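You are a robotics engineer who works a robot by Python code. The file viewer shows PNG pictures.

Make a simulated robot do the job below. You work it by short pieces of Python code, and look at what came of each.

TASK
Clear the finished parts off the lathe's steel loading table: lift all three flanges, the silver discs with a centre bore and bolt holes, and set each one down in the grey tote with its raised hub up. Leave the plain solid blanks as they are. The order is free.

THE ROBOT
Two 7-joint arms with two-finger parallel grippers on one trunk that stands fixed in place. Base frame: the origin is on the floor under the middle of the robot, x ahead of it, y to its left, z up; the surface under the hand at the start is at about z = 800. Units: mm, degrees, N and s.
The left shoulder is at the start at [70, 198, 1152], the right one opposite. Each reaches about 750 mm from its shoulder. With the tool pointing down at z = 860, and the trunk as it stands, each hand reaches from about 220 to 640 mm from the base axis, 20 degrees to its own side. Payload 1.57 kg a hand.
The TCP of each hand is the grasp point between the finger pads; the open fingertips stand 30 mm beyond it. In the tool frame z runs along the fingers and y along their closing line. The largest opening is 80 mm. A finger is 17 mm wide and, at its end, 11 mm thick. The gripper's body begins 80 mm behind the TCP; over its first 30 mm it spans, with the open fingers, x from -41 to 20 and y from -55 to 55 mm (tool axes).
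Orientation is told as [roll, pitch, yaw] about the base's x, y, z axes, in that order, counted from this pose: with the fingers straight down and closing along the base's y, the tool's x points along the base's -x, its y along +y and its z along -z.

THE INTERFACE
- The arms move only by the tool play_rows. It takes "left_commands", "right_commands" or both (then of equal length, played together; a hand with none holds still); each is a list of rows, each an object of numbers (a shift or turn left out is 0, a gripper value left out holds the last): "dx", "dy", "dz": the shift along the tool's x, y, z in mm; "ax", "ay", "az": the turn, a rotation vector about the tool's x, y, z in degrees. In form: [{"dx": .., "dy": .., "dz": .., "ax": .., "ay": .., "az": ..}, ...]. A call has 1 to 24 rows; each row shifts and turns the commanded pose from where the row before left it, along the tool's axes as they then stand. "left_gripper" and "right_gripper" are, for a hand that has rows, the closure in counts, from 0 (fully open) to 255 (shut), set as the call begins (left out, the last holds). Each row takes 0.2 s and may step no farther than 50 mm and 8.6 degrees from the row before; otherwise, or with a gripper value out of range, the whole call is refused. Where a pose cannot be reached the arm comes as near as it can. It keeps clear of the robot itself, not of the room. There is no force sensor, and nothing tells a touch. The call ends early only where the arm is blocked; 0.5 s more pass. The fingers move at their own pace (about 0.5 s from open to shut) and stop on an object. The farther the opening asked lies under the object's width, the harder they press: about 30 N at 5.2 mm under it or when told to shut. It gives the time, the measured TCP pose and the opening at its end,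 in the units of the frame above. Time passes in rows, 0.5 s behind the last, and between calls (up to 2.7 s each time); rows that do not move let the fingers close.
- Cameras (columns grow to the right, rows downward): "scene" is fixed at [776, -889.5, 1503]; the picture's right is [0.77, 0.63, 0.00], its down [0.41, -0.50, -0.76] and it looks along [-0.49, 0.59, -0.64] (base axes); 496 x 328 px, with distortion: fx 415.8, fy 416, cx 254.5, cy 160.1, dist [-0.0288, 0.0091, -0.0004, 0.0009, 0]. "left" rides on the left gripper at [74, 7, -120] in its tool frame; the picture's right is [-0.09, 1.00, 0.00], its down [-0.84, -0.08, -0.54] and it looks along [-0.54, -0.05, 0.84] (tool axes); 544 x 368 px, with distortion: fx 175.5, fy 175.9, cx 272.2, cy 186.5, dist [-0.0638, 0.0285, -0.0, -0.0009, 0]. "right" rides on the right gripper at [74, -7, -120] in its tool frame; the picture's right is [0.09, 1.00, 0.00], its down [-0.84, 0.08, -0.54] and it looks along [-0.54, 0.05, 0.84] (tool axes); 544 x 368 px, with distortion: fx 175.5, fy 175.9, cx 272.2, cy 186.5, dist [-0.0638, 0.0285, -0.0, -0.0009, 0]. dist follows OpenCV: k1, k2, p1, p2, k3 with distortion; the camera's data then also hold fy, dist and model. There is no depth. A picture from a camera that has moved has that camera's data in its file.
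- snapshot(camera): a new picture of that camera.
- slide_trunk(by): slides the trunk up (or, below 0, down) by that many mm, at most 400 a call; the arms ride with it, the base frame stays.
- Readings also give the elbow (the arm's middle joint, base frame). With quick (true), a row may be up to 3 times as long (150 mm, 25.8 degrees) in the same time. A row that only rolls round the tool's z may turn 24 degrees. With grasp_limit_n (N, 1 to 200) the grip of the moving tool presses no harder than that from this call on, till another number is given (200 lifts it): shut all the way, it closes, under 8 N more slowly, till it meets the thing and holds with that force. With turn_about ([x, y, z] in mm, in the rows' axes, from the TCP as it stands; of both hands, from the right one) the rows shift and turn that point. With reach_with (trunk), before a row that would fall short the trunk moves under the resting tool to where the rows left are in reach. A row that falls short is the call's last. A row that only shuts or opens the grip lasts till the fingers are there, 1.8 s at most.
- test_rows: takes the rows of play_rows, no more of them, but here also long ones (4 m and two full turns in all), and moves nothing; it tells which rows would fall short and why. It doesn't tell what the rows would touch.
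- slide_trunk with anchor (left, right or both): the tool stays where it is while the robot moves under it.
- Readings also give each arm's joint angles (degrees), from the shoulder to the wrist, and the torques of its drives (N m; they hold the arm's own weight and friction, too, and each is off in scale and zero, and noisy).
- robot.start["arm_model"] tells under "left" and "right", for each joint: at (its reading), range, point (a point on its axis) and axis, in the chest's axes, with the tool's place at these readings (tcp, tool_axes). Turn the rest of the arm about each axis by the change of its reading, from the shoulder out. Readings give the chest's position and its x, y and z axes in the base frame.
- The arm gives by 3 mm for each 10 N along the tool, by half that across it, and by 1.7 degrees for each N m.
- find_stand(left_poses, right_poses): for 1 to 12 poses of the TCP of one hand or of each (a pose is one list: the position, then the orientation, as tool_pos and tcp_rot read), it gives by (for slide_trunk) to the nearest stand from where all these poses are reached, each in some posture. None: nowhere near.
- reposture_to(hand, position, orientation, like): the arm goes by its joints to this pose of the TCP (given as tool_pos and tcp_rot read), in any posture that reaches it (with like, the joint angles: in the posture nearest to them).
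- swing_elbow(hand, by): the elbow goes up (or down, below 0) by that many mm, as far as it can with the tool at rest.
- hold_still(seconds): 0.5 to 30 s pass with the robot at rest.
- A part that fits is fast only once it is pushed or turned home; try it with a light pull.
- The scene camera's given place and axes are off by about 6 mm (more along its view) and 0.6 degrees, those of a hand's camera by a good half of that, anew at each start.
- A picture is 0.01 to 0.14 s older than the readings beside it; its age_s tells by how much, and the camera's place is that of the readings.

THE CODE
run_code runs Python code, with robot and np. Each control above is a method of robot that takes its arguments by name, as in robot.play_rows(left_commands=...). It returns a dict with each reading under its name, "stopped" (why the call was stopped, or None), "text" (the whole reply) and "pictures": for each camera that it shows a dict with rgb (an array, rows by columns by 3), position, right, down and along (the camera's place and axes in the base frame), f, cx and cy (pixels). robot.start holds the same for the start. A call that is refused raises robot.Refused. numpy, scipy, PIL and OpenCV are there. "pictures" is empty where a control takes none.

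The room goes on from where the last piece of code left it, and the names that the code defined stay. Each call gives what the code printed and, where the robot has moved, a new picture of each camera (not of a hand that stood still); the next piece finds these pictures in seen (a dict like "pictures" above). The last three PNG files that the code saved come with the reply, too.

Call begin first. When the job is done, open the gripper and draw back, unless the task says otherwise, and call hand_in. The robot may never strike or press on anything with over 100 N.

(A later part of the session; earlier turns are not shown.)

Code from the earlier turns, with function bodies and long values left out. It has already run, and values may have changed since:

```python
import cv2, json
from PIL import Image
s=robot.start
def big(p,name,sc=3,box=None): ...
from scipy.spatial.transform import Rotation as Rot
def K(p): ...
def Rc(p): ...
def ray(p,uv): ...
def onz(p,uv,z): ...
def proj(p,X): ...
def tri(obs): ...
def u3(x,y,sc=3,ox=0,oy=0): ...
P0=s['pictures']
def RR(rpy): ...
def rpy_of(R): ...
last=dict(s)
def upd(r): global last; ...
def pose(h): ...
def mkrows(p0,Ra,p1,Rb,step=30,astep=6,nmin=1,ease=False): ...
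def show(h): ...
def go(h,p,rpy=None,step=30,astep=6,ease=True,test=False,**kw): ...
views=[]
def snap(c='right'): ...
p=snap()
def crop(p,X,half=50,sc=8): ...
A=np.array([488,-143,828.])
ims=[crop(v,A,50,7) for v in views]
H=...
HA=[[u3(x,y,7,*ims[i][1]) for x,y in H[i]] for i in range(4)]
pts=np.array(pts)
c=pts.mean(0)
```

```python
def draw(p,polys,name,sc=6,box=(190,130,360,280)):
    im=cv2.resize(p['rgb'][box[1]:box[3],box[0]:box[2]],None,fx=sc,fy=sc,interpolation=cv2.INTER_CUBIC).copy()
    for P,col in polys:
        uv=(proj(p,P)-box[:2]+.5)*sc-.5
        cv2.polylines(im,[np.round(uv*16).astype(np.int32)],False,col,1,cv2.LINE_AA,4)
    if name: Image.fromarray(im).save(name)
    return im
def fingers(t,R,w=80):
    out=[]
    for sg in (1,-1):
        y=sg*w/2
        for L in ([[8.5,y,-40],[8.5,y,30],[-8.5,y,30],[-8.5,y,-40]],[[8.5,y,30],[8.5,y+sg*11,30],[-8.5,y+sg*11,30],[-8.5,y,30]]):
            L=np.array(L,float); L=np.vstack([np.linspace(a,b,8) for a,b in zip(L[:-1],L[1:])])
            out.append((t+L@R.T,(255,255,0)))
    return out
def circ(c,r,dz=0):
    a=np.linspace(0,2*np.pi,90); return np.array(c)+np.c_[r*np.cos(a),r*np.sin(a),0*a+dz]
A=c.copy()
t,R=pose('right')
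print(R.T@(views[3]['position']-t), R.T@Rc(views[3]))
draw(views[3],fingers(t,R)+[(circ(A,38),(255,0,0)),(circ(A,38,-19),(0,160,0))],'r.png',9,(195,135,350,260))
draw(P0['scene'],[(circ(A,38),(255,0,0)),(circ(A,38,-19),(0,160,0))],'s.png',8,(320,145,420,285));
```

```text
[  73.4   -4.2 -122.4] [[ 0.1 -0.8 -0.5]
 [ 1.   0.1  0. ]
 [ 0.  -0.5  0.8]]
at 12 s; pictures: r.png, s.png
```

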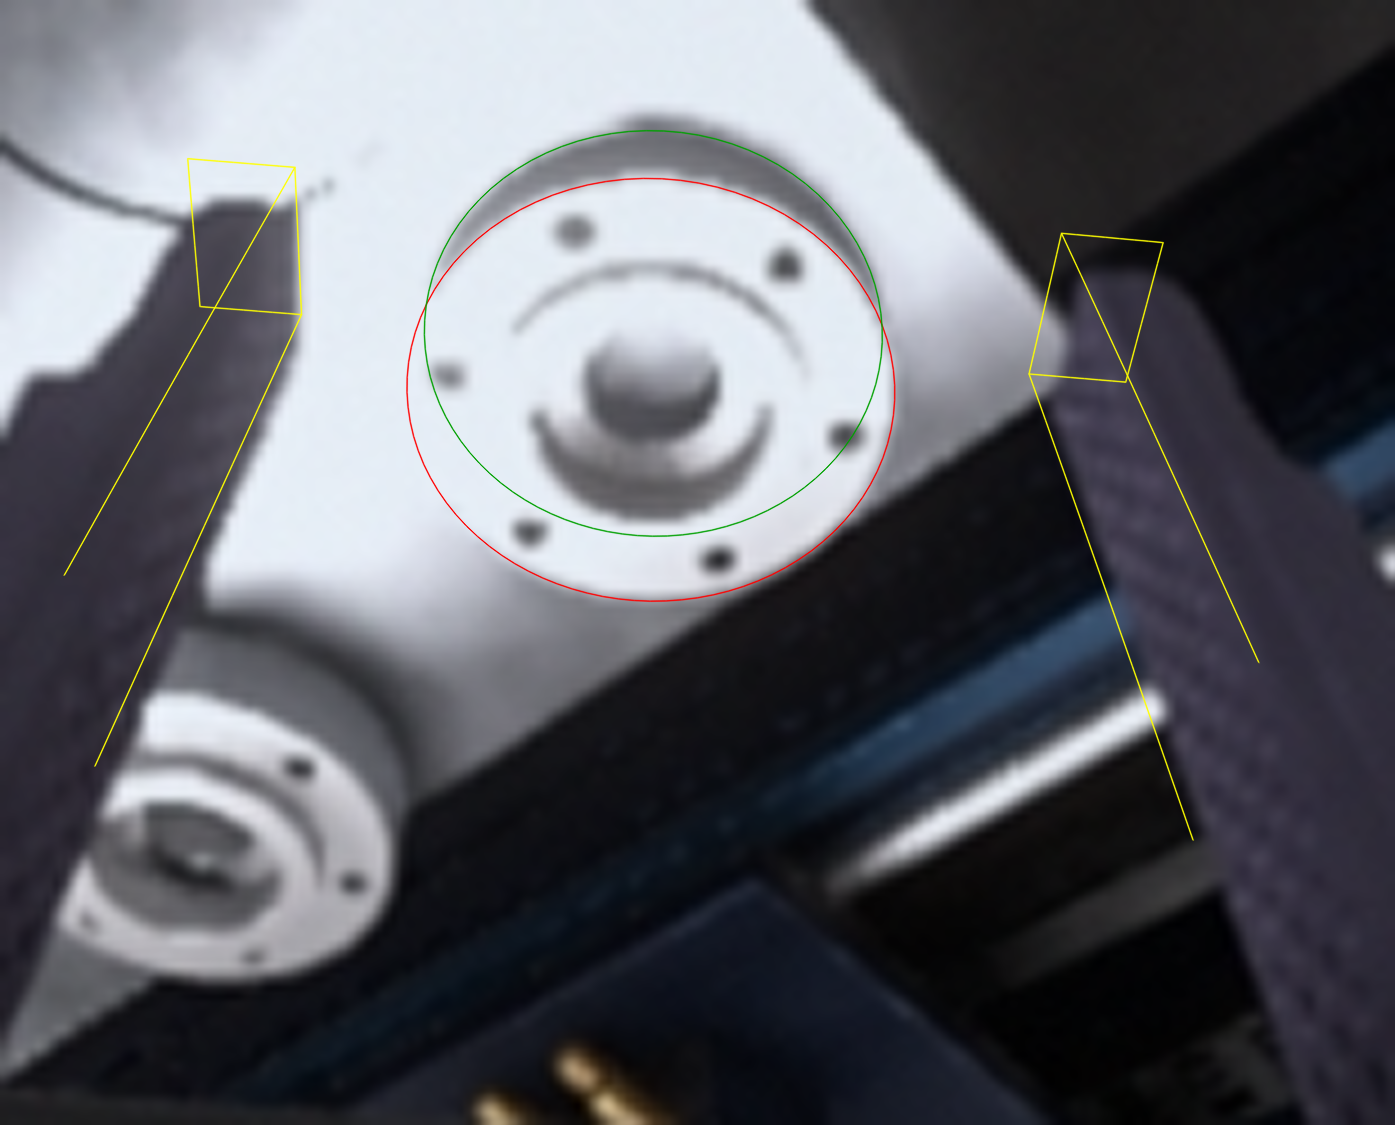

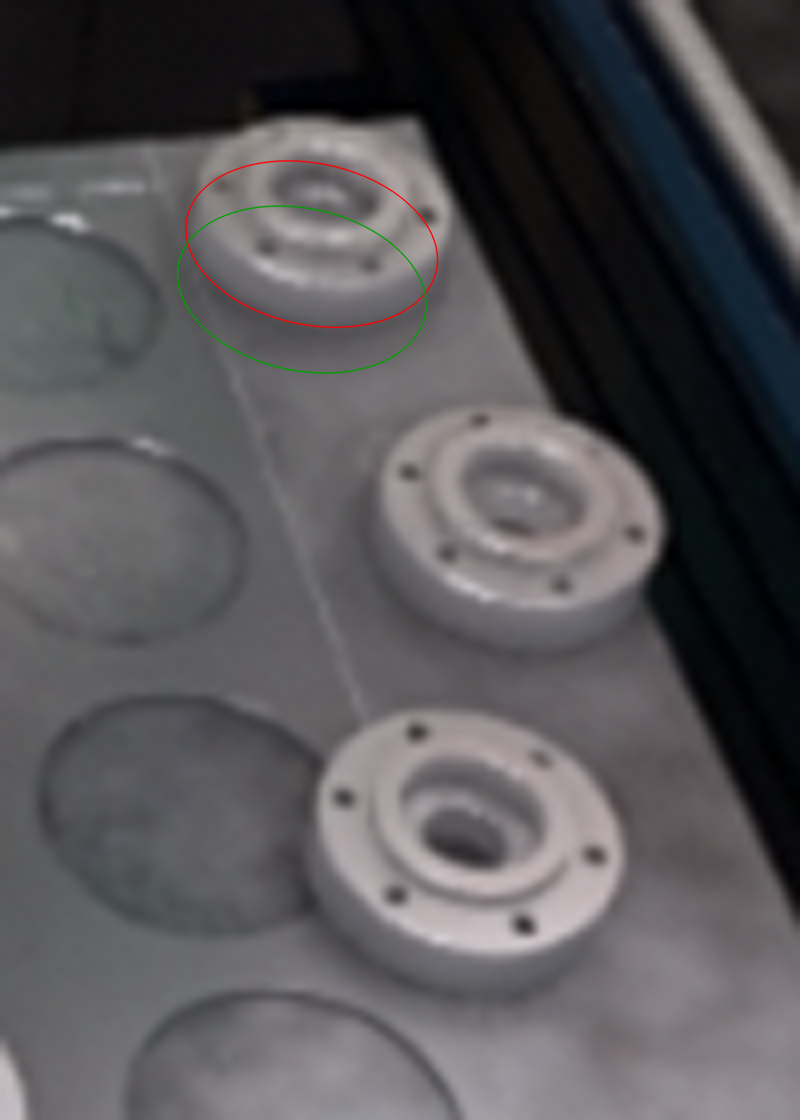

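```python
np.set_printoptions(precision=2,suppress=True)
r=robot.snapshot(camera='right'); print(r['text']); print(r.keys()); p=r['pictures']['right']
print(p['position'],views[3]['position'],seen['right']['position'],last['pictures'].keys())
print(last['text'])
r=upd(robot.hold_still(seconds=0.5)); show('right')
p=robot.snapshot(camera='right')['pictures']['right']; t,R=pose('right'); print(p['position'],R.T@(p['position']-t))
print(RR(s['right_tcp_rot']).T@(P0['right']['position']-s['right_tool_pos']))
```

```text
taken
dict_keys(['stopped', 'text', 'taken', 'pictures'])
[ 367.3 -148.4 1031.5] [ 367.3 -148.4 1031.5] [ 367.3 -148.4 1031.5] dict_keys([])
t: 12.3
left_tool_pos: [399.2, 129.7, 1181.6]
left_tcp_rot: [0.0, 0.1, 0.0]
left_grip_width: 79.8
left_joint angles: [130.1, 42.3, -88.5, 103.6, 127.1, -109.2, 68.2]
left_joint torques: [8.35, -1.49, 4.9, -3.15, -0.67, -0.09, 0.05]
left_elbow: [226.3, 346.7, 1282.7]
right_tool_pos: [440.7, -143.6, 909.1]
right_tcp_rot: [0.3, 0.0, 0.0]
right_grip_width: 79.9
right_joint angles: [-58.1, 140.0, 49.2, 117.6, 104.3, -62.9, 65.4]
right_joint torques: [8.09, 1.88, 5.56, -1.62, -0.42, 0.04, 0.02]
right_elbow: [253.2, -343.1, 1243.0]
right joints allow a turn about the tool's z of: [110.0, -240.0]
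trunk travel left (down, up): [-725.0, 215.0]
chest position: [3.9, 0.6, 1149.8]
chest axes: [[1.0, 0.0, -0.0027], [0.0, 1.0, 0.0001], [0.0027, -0.0001, 1.0]]
right t 12.8 pos [440.5, -143.5, 909.3] rot [0.3, 0.1, 0.0] w 79.9 stopped None
   q [-58.1, 140.0, 49.3, 117.5, 104.5, -63.0, 65.3] tq [8.09, 1.84, 5.32, -1.87, -0.47, 0.13, -0.02] elbow [255.1, -342.0, 1245.1] chest [3.7, 0.6, 1149.8]
[ 367.2 -148.3 1031.9] [  73.51   -4.16 -122.5 ]
[  72.21   -5.58 -120.19]
at 13 s; pictures: scene
```

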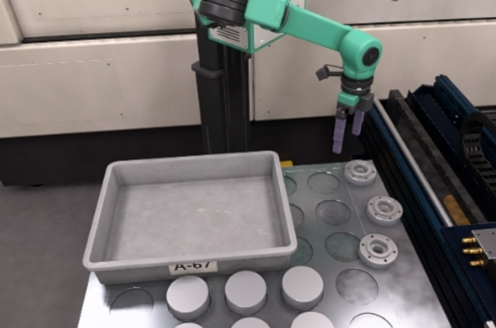

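```python
Z=[dict(dx=0.)]
def grip(v,n=4,h='right',**kw):
    r=upd(robot.play_rows(**{h+'_commands':Z*n,h+'_gripper':v},**kw)); show(h); return r
def shot(c='right'): return robot.snapshot(camera=c)['pictures'][c]
go('right',[440,-200,960],[0,0,0])
grip(255); pc=shot(); psc=shot('scene')
grip(0); po=shot(); pso=shot('scene')
CAM=np.array([74,-7,-120.])
t,R=pose('right'); RCAM=R.T@Rc(po); print(RCAM, RR(s['right_tcp_rot']).T@Rc(P0['right']))
def ctool(p):
    R=Rc(p)@RCAM.T; return p['position']-R@CAM,R
print(ctool(po)[0],t)
draw(pc,fingers(*ctool(pc),0),'c.png',9,(215,145,325,265));
draw(po,fingers(*ctool(po),80),'o.png',9,(175,145,375,265));
a=draw(psc,fingers(*ctool(pc),0),None,9,(310,90,390,180));b=draw(pso,fingers(*ctool(po),80),None,9,(310,90,390,180))
Image.fromarray(np.hstack([a,b])).save('s.png')
```

```text
right t 14.3 pos [437.8, -198.2, 960.3] rot [0.0, -0.2, 0.0] w 79.9 stopped None
   q [-49.7, 128.3, 49.2, 119.6, 107.5, -72.5, 56.5] tq [7.02, 3.21, 5.64, -1.8, -0.55, 0.12, 0.04] elbow [213.1, -378.7, 1249.0] chest [3.8, 0.5, 1150.1]
right t 15.8 pos [437.6, -198.0, 959.8] rot [0.0, 0.0, 0.0] w 0.0 stopped None
   q [-49.8, 128.4, 49.3, 119.5, 107.6, -72.6, 56.4] tq [7.64, 2.55, 5.5, -1.67, -0.56, 0.14, 0.02] elbow [213.1, -378.7, 1249.0] chest [3.8, 0.4, 1150.1]
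right t 17.4 pos [437.4, -197.5, 960.9] rot [-0.2, -0.2, 0.1] w 79.9 stopped None
   q [-49.8, 128.6, 49.3, 119.6, 107.6, -72.6, 56.6] tq [7.64, 2.42, 5.44, -1.67, -0.55, 0.12, 0.02] elbow [211.4, -379.6, 1246.3] chest [3.8, 0.4, 1150.1]
[[ 0.09 -0.84 -0.54]
 [ 1.    0.08  0.05]
 [-0.   -0.54  0.84]] [[ 0.09 -0.84 -0.54]
 [ 1.    0.08  0.05]
 [ 0.   -0.54  0.84]]
[ 438.81 -196.18  961.01] [ 437.4 -197.5  960.9]
at 17 s; pictures: scene, right, c.png, o.png, s.png
```

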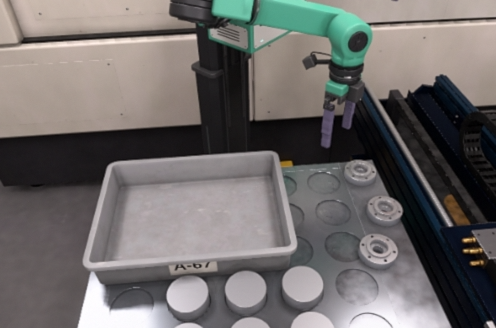

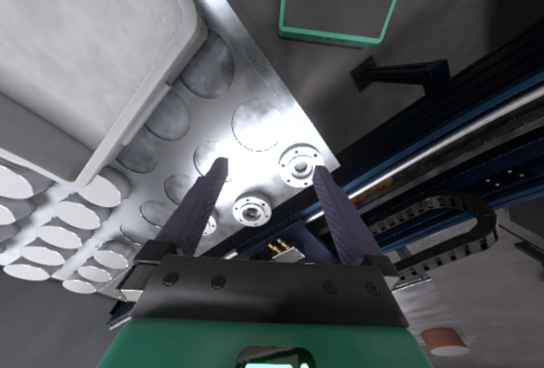

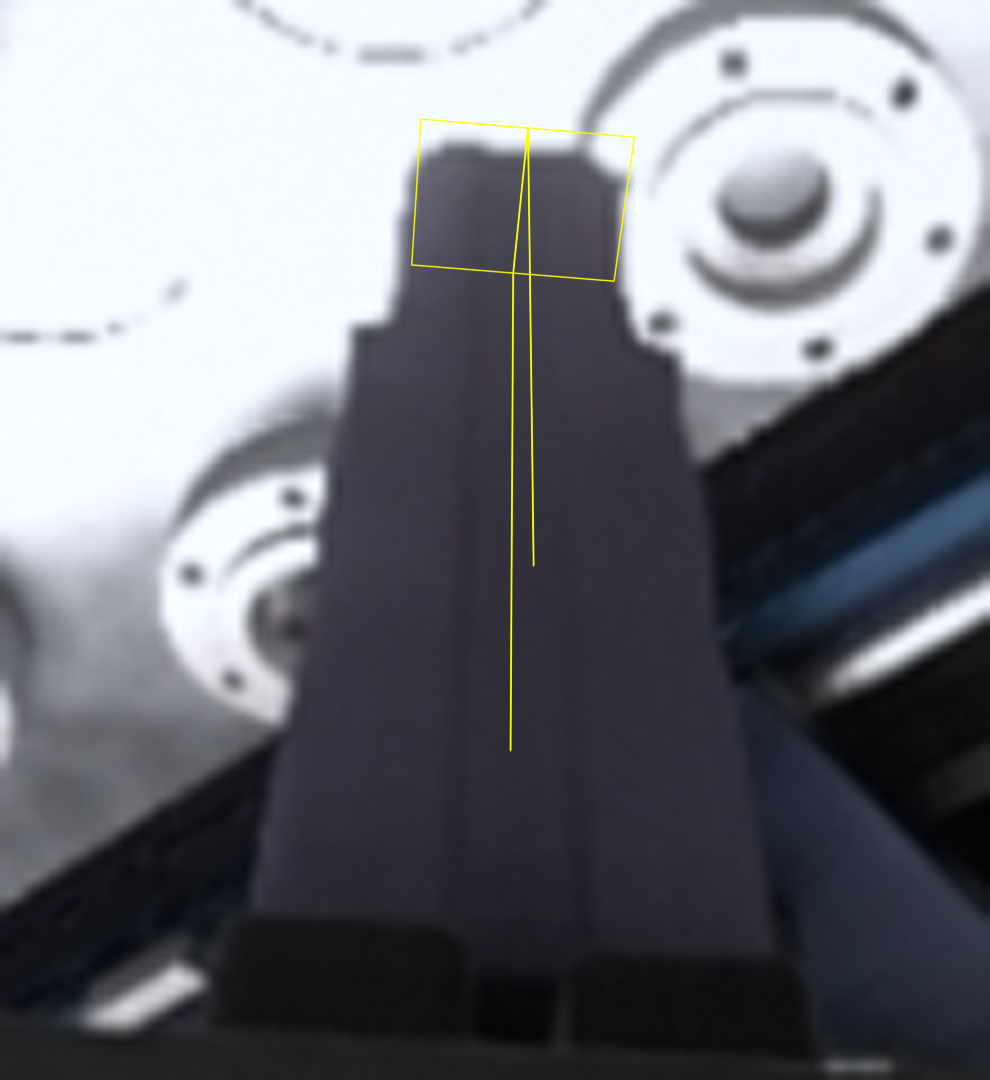

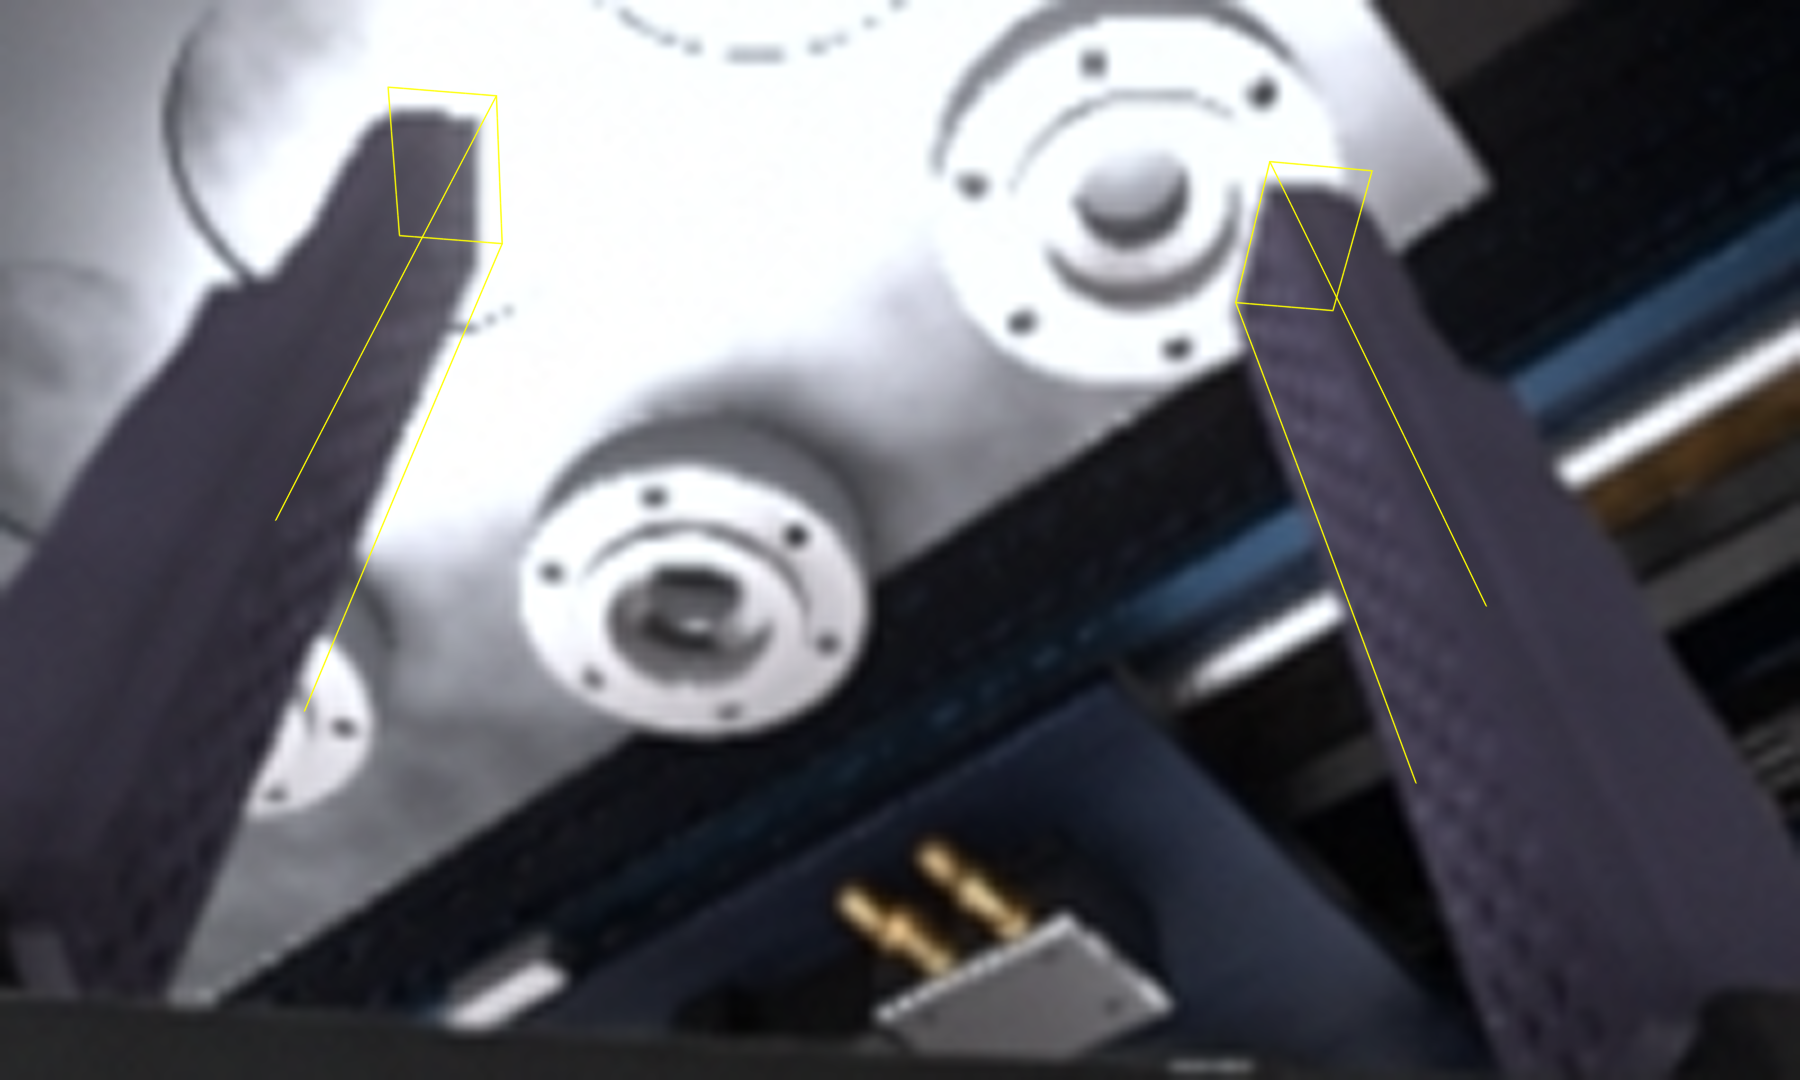

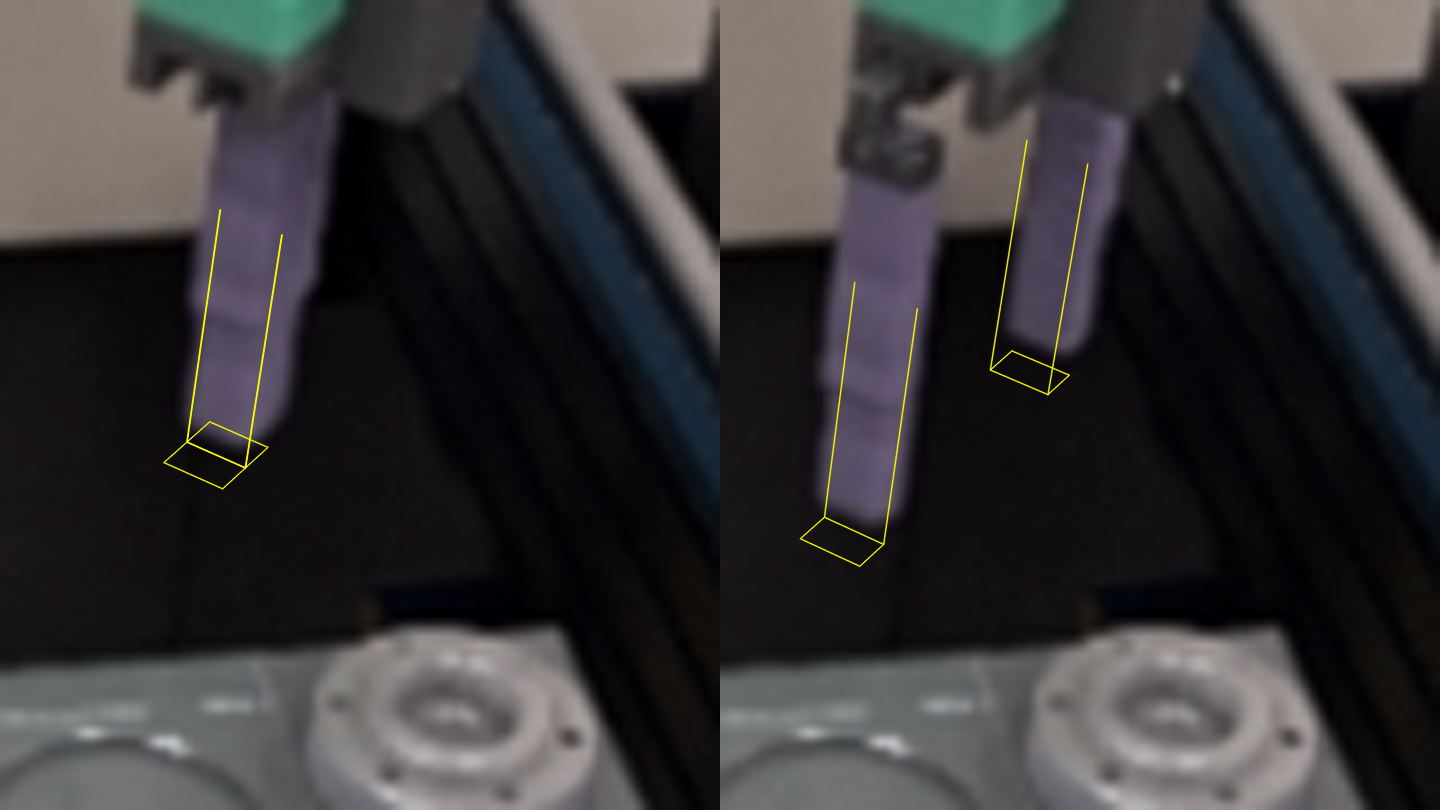

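```python
CAM=np.array([74.5,-5.8,-118.])
RCAM=Rot.from_matrix([RCAM,RR(s['right_tcp_rot']).T@Rc(P0['right']),RR([0.3,0.05,0]).T@Rc(views[3])]).mean().as_matrix()
print(RCAM.round(4).tolist())
go('right',[430,-260,1060],[0,0,0])
upd(robot.slide_trunk(by=-85)); show('right'); show('left')
tv=[]
for p_,o in [([400,-400,970],[0,0,-25]),([340,-470,970],[0,0,-45]),([290,-550,970],[0,0,-45])]:
    r=go('right',p_,o); tv.append(shot())
    if r['stopped']: break
Image.fromarray(cv2.resize(np.vstack([v['rgb'] for v in tv]),None,fx=1.6,fy=1.6)).save('t.png')
```

```text
[[0.0922, -0.8373, -0.539], [0.9957, 0.0781, 0.0491], [0.0009, -0.5412, 0.8409]]
right t 19.1 pos [430.1, -263.7, 1059.6] rot [0.1, -0.1, -0.4] w 79.9 stopped None
   q [-35.6, 119.5, 51.1, 114.0, 116.0, -90.2, 45.1] tq [6.87, 4.23, 5.37, -1.96, -0.55, 0.11, 0.04] elbow [167.8, -405.6, 1259.0] chest [3.6, 0.3, 1150.1]
right t 20.7 pos [429.6, -263.2, 974.6] rot [-0.1, 0.0, -0.2] w 79.9 stopped None
   q [-36.9, 118.8, 52.4, 114.3, 115.2, -90.6, 45.3] tq [6.12, 4.27, 5.56, -1.92, -0.68, 0.22, 0.01] elbow [164.8, -406.7, 1170.5] chest [3.1, 0.0, 1068.7]
left t 20.7 pos [399.6, 131.1, 1096.5] rot [0.1, 0.1, 0.0] w 79.8 stopped None
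   q [130.8, 42.5, -89.8, 104.1, 127.3, -108.3, 67.9] tq [8.14, -0.63, 4.92, -3.13, -0.75, 0.05, 0.04] elbow [223.9, 346.0, 1204.8] chest [3.1, 0.0, 1068.7]
right t 23.4 pos [400.1, -399.6, 969.7] rot [0.2, 0.1, -25.0] w 79.9 stopped None
   q [-26.4, 98.4, 43.5, 109.0, 103.1, -103.2, 50.4] tq [5.14, 7.4, 5.99, -0.39, -0.63, 0.18, 0.06] elbow [110.7, -444.1, 1107.2] chest [3.3, -0.3, 1068.7]
right t 25.0 pos [341.1, -471.7, 969.1] rot [-0.2, 0.2, -45.0] w 79.9 stopped None
   q [-44.3, 81.7, 69.5, 110.3, 93.0, -115.5, 58.8] tq [3.7, 7.6, 5.45, 0.34, -0.54, 0.06, 0.01] elbow [71.8, -447.8, 1058.3] chest [1.9, -0.9, 1071.0]
right t 26.4 pos [290.8, -547.7, 969.3] rot [0.3, -0.1, -44.8] w 79.9 stopped None
   q [-65.8, 75.1, 91.6, 101.8, 89.1, -115.4, 41.4] tq [2.1, 4.77, 5.47, 1.18, -0.58, 0.16, 0.02] elbow [38.0, -444.7, 1054.7] chest [1.8, -1.3, 1071.4]
at 26 s; pictures: scene, right, left, t.png
```

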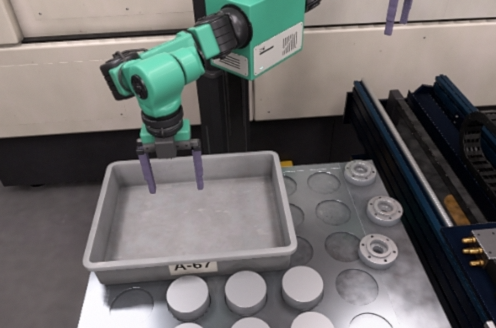

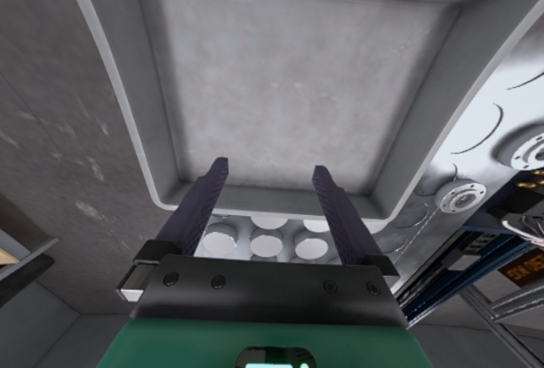

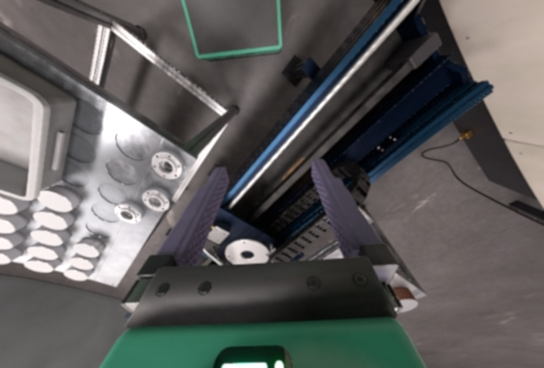

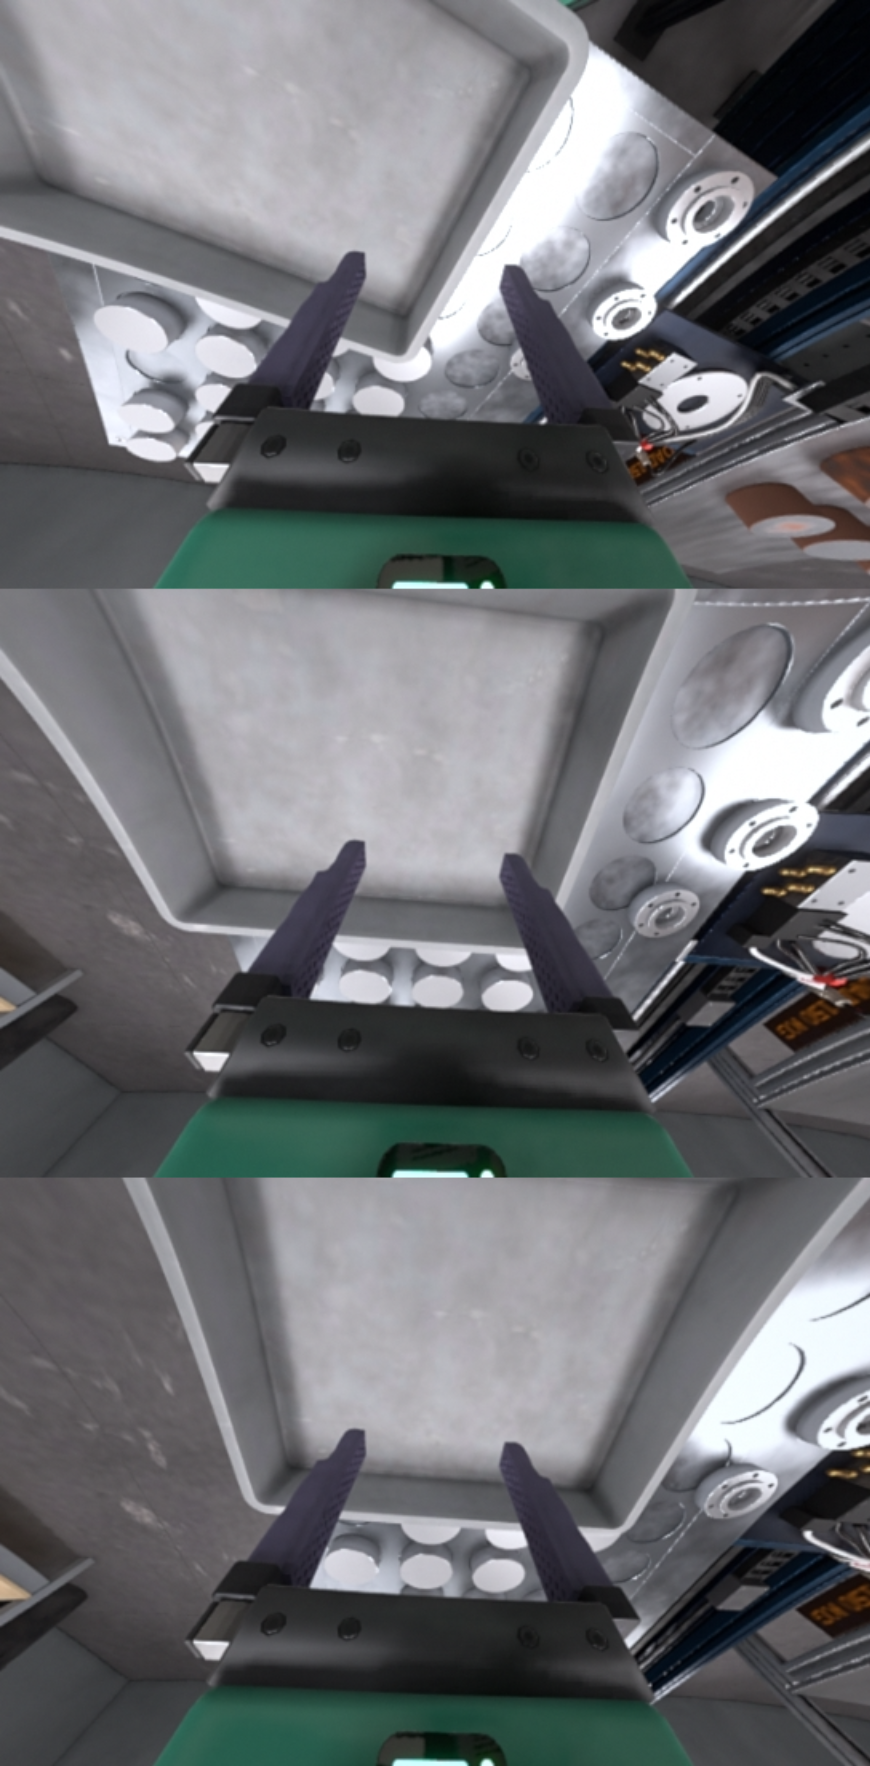

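```python
def ortho(p,c,z,half,res=1.0,ang=0):
    g=np.arange(-half,half,res); U,V=np.meshgrid(g,g)
    a=np.radians(ang); e1=np.array([np.cos(a),np.sin(a)]); e2=np.array([np.sin(a),-np.cos(a)])
    X=np.c_[c[0]+U.ravel()*e1[0]+V.ravel()*e2[0],c[1]+U.ravel()*e1[1]+V.ravel()*e2[1],np.full(U.size,z)]
    uv=proj(p,X).reshape(len(g),len(g),2).astype(np.float32)
    return cv2.remap(p['rgb'],uv[...,0],uv[...,1],cv2.INTER_CUBIC)
def hp(im):
    g=im.astype(np.float32).mean(2); g=cv2.GaussianBlur(g,(0,0),1.5)-cv2.GaussianBlur(g,(0,0),8); return (g-g.mean())/g.std()
for cc in [(280,-500),(330,-450),(250,-540)]:
  for i,j in [(0,1),(1,2),(0,2)]:
    zs=np.arange(790,830,0.5); sc=[(hp(ortho(tv[i],cc,z,40,1,45))*hp(ortho(tv[j],cc,z,40,1,45))).mean() for z in zs]
    print(cc,i,j,zs[np.argmax(sc)],round(max(sc),2))
Image.fromarray(np.vstack([np.hstack([ortho(v,(287,-505),z,250,1,45) for v in tv]) for z in (806,868)])).save('t.png')
```

```text
(280, -500) 0 1 796.5 0.96
(280, -500) 1 2 806.0 0.84
(280, -500) 0 2 802.5 0.88
(330, -450) 0 1 795.0 0.94
(330, -450) 1 2 807.5 0.83
(330, -450) 0 2 803.0 0.89
(250, -540) 0 1 795.5 0.96
(250, -540) 1 2 808.0 0.79
(250, -540) 0 2 799.5 0.75
at 26 s; pictures: t.png
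```

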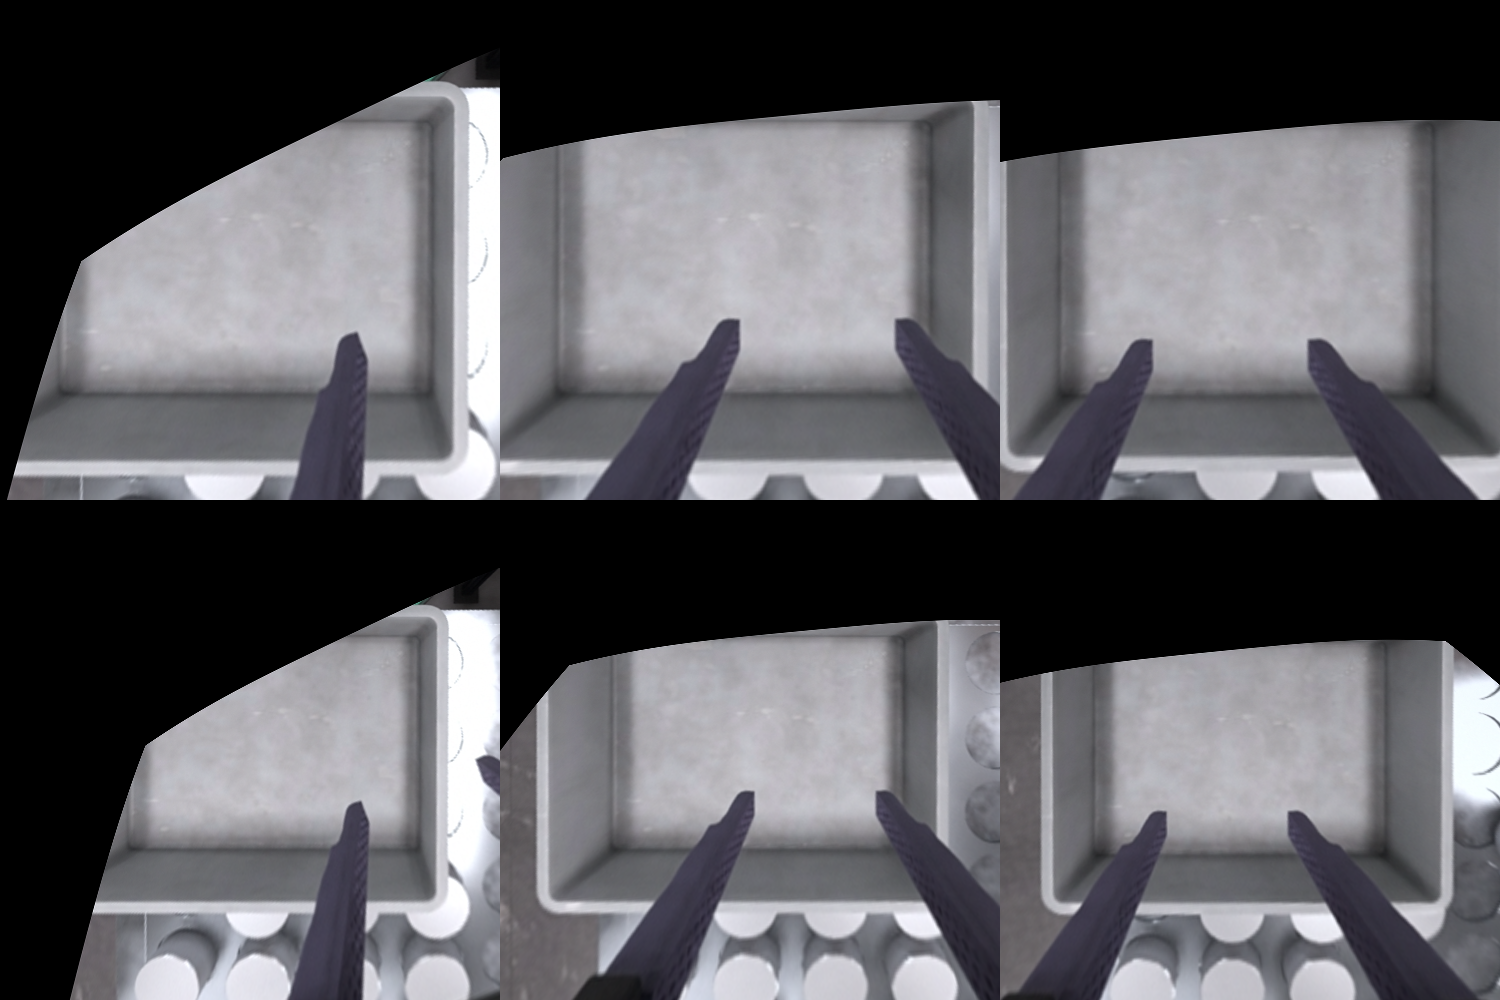

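```python
go('right',[430,-300,970],[0,0,-10])
go('right',[490,-145,930],[0,0,0])
def cgo(p,rpy,step=20,**kw):
    # move so that the camera-derived TCP gets to p
    t,R=ctool(shot())
    rows=mkrows(t,R,p,RR(rpy),step,5,ease=True)
    for i in range(0,len(rows),24):
        r=upd(robot.play_rows(right_commands=rows[i:i+24],**kw))
        if r['stopped']: break
    show('right'); q=shot(); t,R=ctool(q); print('   cam tcp',t,rpy_of(R)); return q
v1=shot()
v2=cgo([A[0],A[1],875],[0,0,0])
def holes(p,c,z=None,plot=False,rb=31.35):
    # fit centre and phase of the 6-hole pattern in a top-down map
    z=c[2] if z is None else z
    res=0.25; half=50
    im=ortho(p,c,z,half,res,0).astype(np.float32).mean(2)
    d=cv2.GaussianBlur(im,(0,0),1.3/res)-cv2.GaussianBlur(im,(0,0),3/res)
    from scipy.ndimage import map_coordinates
    from scipy.optimize import minimize
    def P(x): 
        a=x[2]+np.arange(6)*np.pi/3; return np.c_[x[0]+x[3]*np.cos(a),x[1]+x[3]*np.sin(a)]
    def f(x):
        q=P(x); return -np.sqrt(np.maximum(-map_coordinates(d,[(half-q[:,1])/res,(half+q[:,0])/res],order=1),0)).sum()
    best=min(((f([x,y,a,rb]),x,y,a) for x in np.arange(-8,8.1,1.5) for y in np.arange(-8,8.1,1.5) for a in np.arange(0,np.pi/3,0.05)))
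    x0=np.array([*best[1:],rb])
    o=minimize(f,x0,method='Nelder-Mead',options=dict(initial_simplex=np.vstack([x0,x0+np.diag([.7,.7,.03,.5])])))
    cc=np.array([c[0]+o.x[0],c[1]+o.x[1],z])
    # depth from the known bolt circle
    k=rb/o.x[3]; c3=p['position']+(cc-p['position'])*k
    print('holes centre',cc,'r',round(o.x[3],2),'phase',round(np.degrees(o.x[2]),1),'score',round(-o.fun,1),'scaled',c3)
    return cc,c3,np.c_[P(o.x)+c[:2],np.full(6,z)]
for v in (v1,v2): cc,c3,hh=holes(v,A)
draw(v2,fingers(*ctool(v2))+[(circ(cc,38),(255,0,0))]+[(circ(h,2.2),(255,0,0)) for h in hh],'r.png',9,(195,105,350,230));
```

```text
right t 29.9 pos [430.3, -300.7, 970.1] rot [-0.3, 0.1, -9.9] w 79.9 stopped None
   q [-46.3, 111.0, 62.0, 112.9, 108.5, -96.7, 51.3] tq [6.12, 4.78, 6.23, -1.54, -0.48, 0.11, -0.02] elbow [161.7, -424.6, 1138.7] chest [2.4, -0.6, 1070.7]
right t 32.8 pos [491.0, -145.3, 930.0] rot [0.2, -0.2, -0.4] w 79.9 stopped None
   q [-56.4, 143.2, 62.0, 100.1, 115.1, -79.6, 54.9] tq [9.42, 0.76, 5.57, -2.58, -0.58, 0.03, -0.03] elbow [258.0, -329.9, 1180.6] chest [3.0, 0.2, 1072.2]
right t 34.1 pos [491.5, -144.5, 871.0] rot [-0.3, -0.1, 0.2] w 79.9 stopped None
   q [-61.2, 144.1, 57.4, 102.4, 109.9, -71.9, 56.5] tq [10.09, 0.68, 5.47, -1.69, -0.62, 0.22, 0.06] elbow [268.1, -325.5, 1159.2] chest [3.2, 0.2, 1072.2]
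   cam tcp [ 492.79 -143.11  873.93] [-0.35 -0.19  0.17]
holes centre [ 492.44 -144.02  819.  ] r 31.39 phase 24.7 score 43.5 scaled [ 492.34 -144.03  819.31]
holes centre [ 492.95 -143.03  819.  ] r 31.37 phase 24.8 score 47.6 scaled [ 492.91 -143.03  819.1 ]
at 34 s; pictures: scene, right, r.png
```

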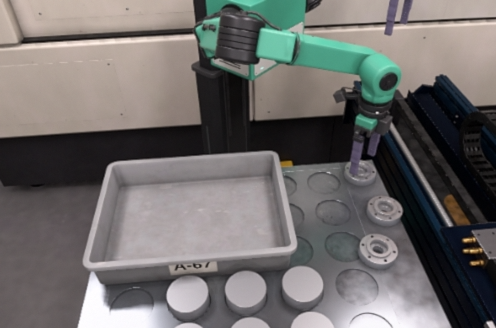

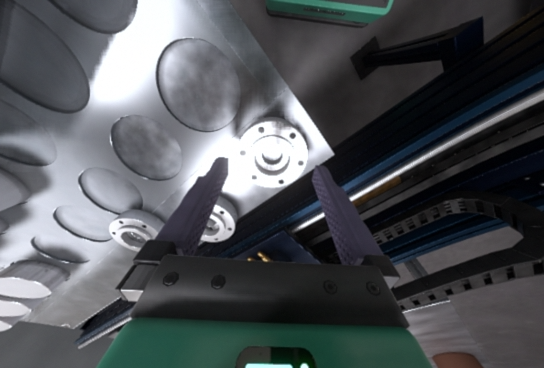

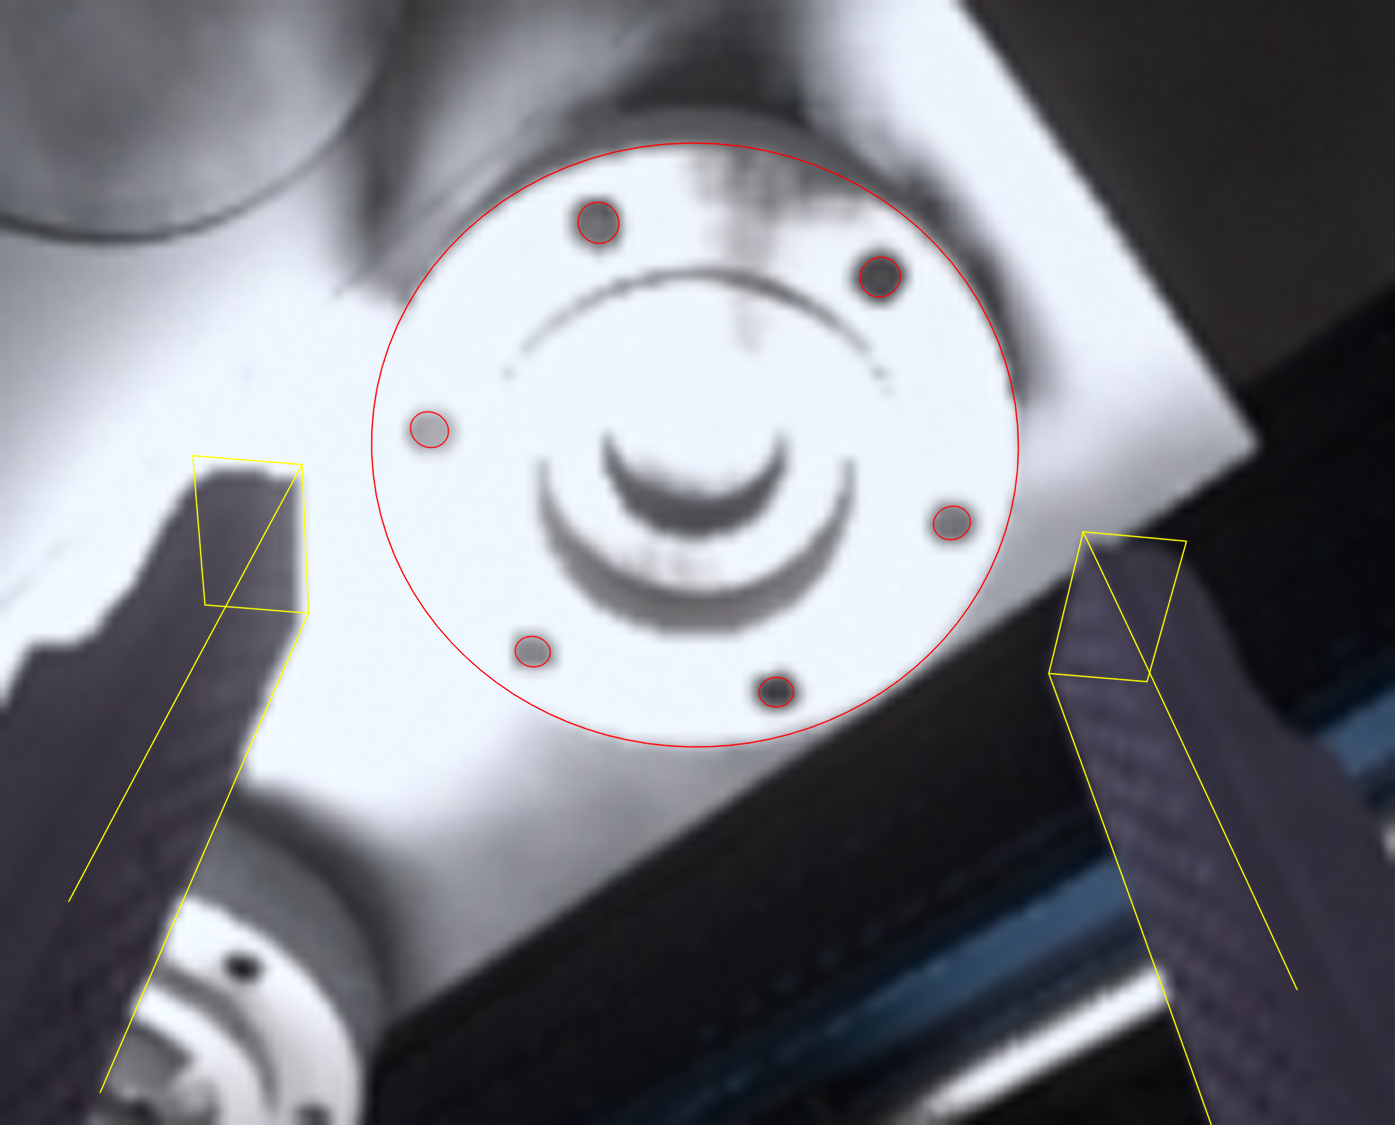

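```python
print(robot.test_rows(right_commands=[dict(dz=20.),dict(dz=22.)])['text'])
A=np.array([492.9,-143.1,819.])
v=cgo([A[0]+0.7,A[1],854],[0,0,0],step=8)
def look(v,c,name='r.png'):
    cc,c3,hh=holes(v,c); t,R=ctool(v)
    print('   flange in tool',R.T@(cc-t),R.T@(c3-t))
    draw(v,fingers(t,R,last['right_grip_width'])+[(circ(cc,38),(255,0,0))]+[(circ(h,2.2),(255,0,0)) for h in hh],name,9,(195,115,350,240)); return cc
cc=look(v,A)
```

```text
every row is in reach
right t 35.4 pos [491.8, -144.6, 851.1] rot [0.2, 0.3, 0.1] w 79.9 stopped None
   q [-63.4, 144.6, 56.3, 101.6, 108.9, -69.6, 56.2] tq [10.31, 0.68, 5.62, -1.5, -0.62, 0.18, 0.03] elbow [273.9, -322.7, 1156.5] chest [3.1, 0.4, 1072.2]
   cam tcp [ 493.66 -143.25  854.58] [0.15 0.26 0.1 ]
holes centre [ 492.73 -142.68  819.  ] r 31.38 phase 24.8 score 48.2 scaled [ 492.67 -142.68  819.14]
   flange in tool [ 0.77  0.49 35.59] [ 0.83  0.48 35.45]
at 35 s; pictures: scene, right, r.png
```

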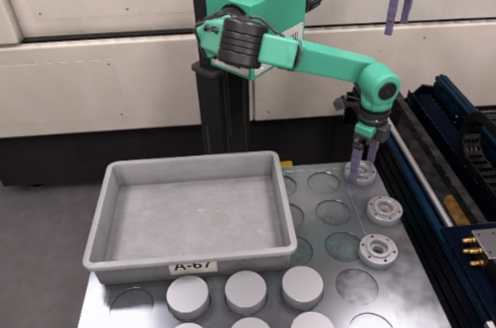

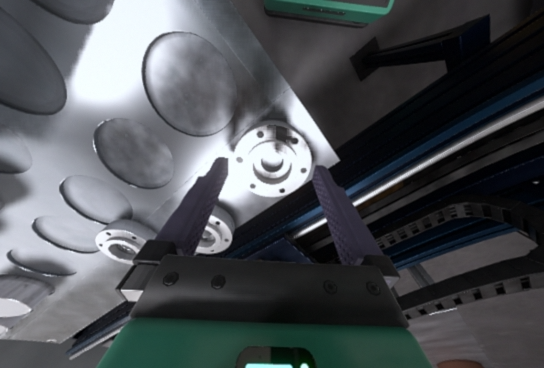

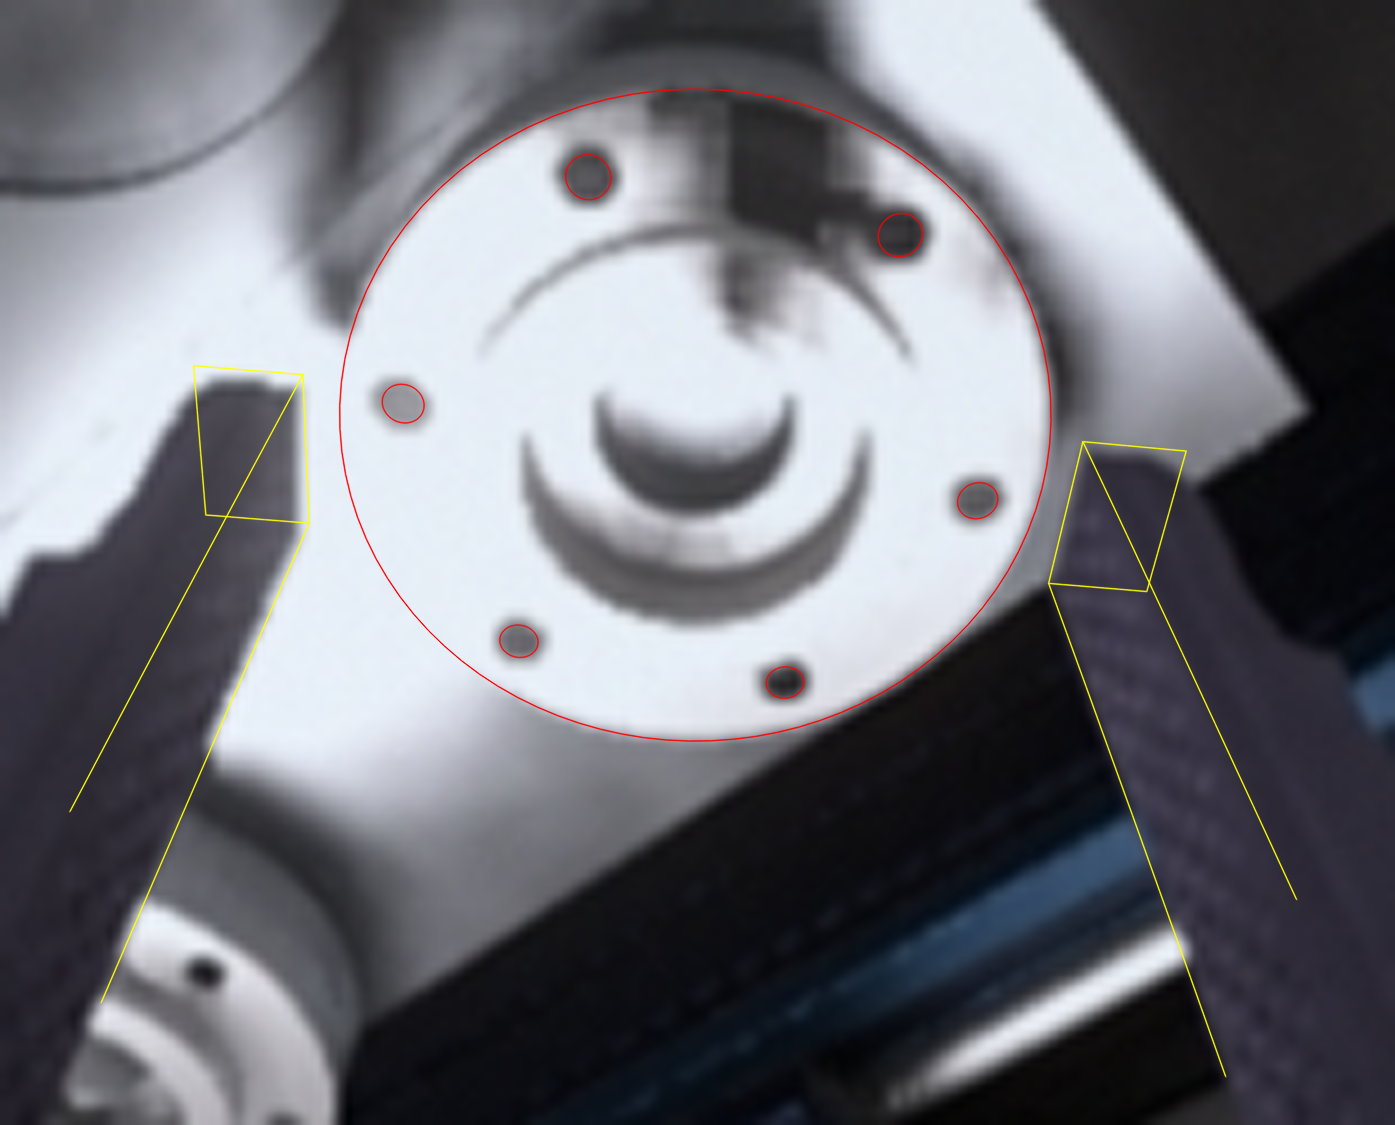

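```python
v=cgo([A[0]+0.5,cc[1],835],[0,0,0],step=5)
cc=look(v,A)
big(shot('scene'),'s.png',8,(320,110,420,240))
```

```text
right t 37.1 pos [494.0, -144.6, 832.4] rot [-0.3, 0.1, -0.3] w 79.9 stopped None
   q [-65.4, 145.6, 54.8, 101.4, 107.0, -67.0, 57.6] tq [10.29, 0.6, 5.4, -1.47, -0.59, 0.22, 0.04] elbow [276.3, -318.4, 1148.8] chest [3.1, 0.3, 1072.2]
   cam tcp [ 493.39 -144.22  835.25] [-0.22  0.02 -0.36]
holes centre [ 492.04 -144.26  819.  ] r 31.45 phase 25.2 score 42.1 scaled [ 491.8  -144.27  819.43]
   flange in tool [ 1.34  0.02 16.25] [ 1.58 -0.   15.82]
at 37 s; pictures: scene, right, r.png, s.png
```

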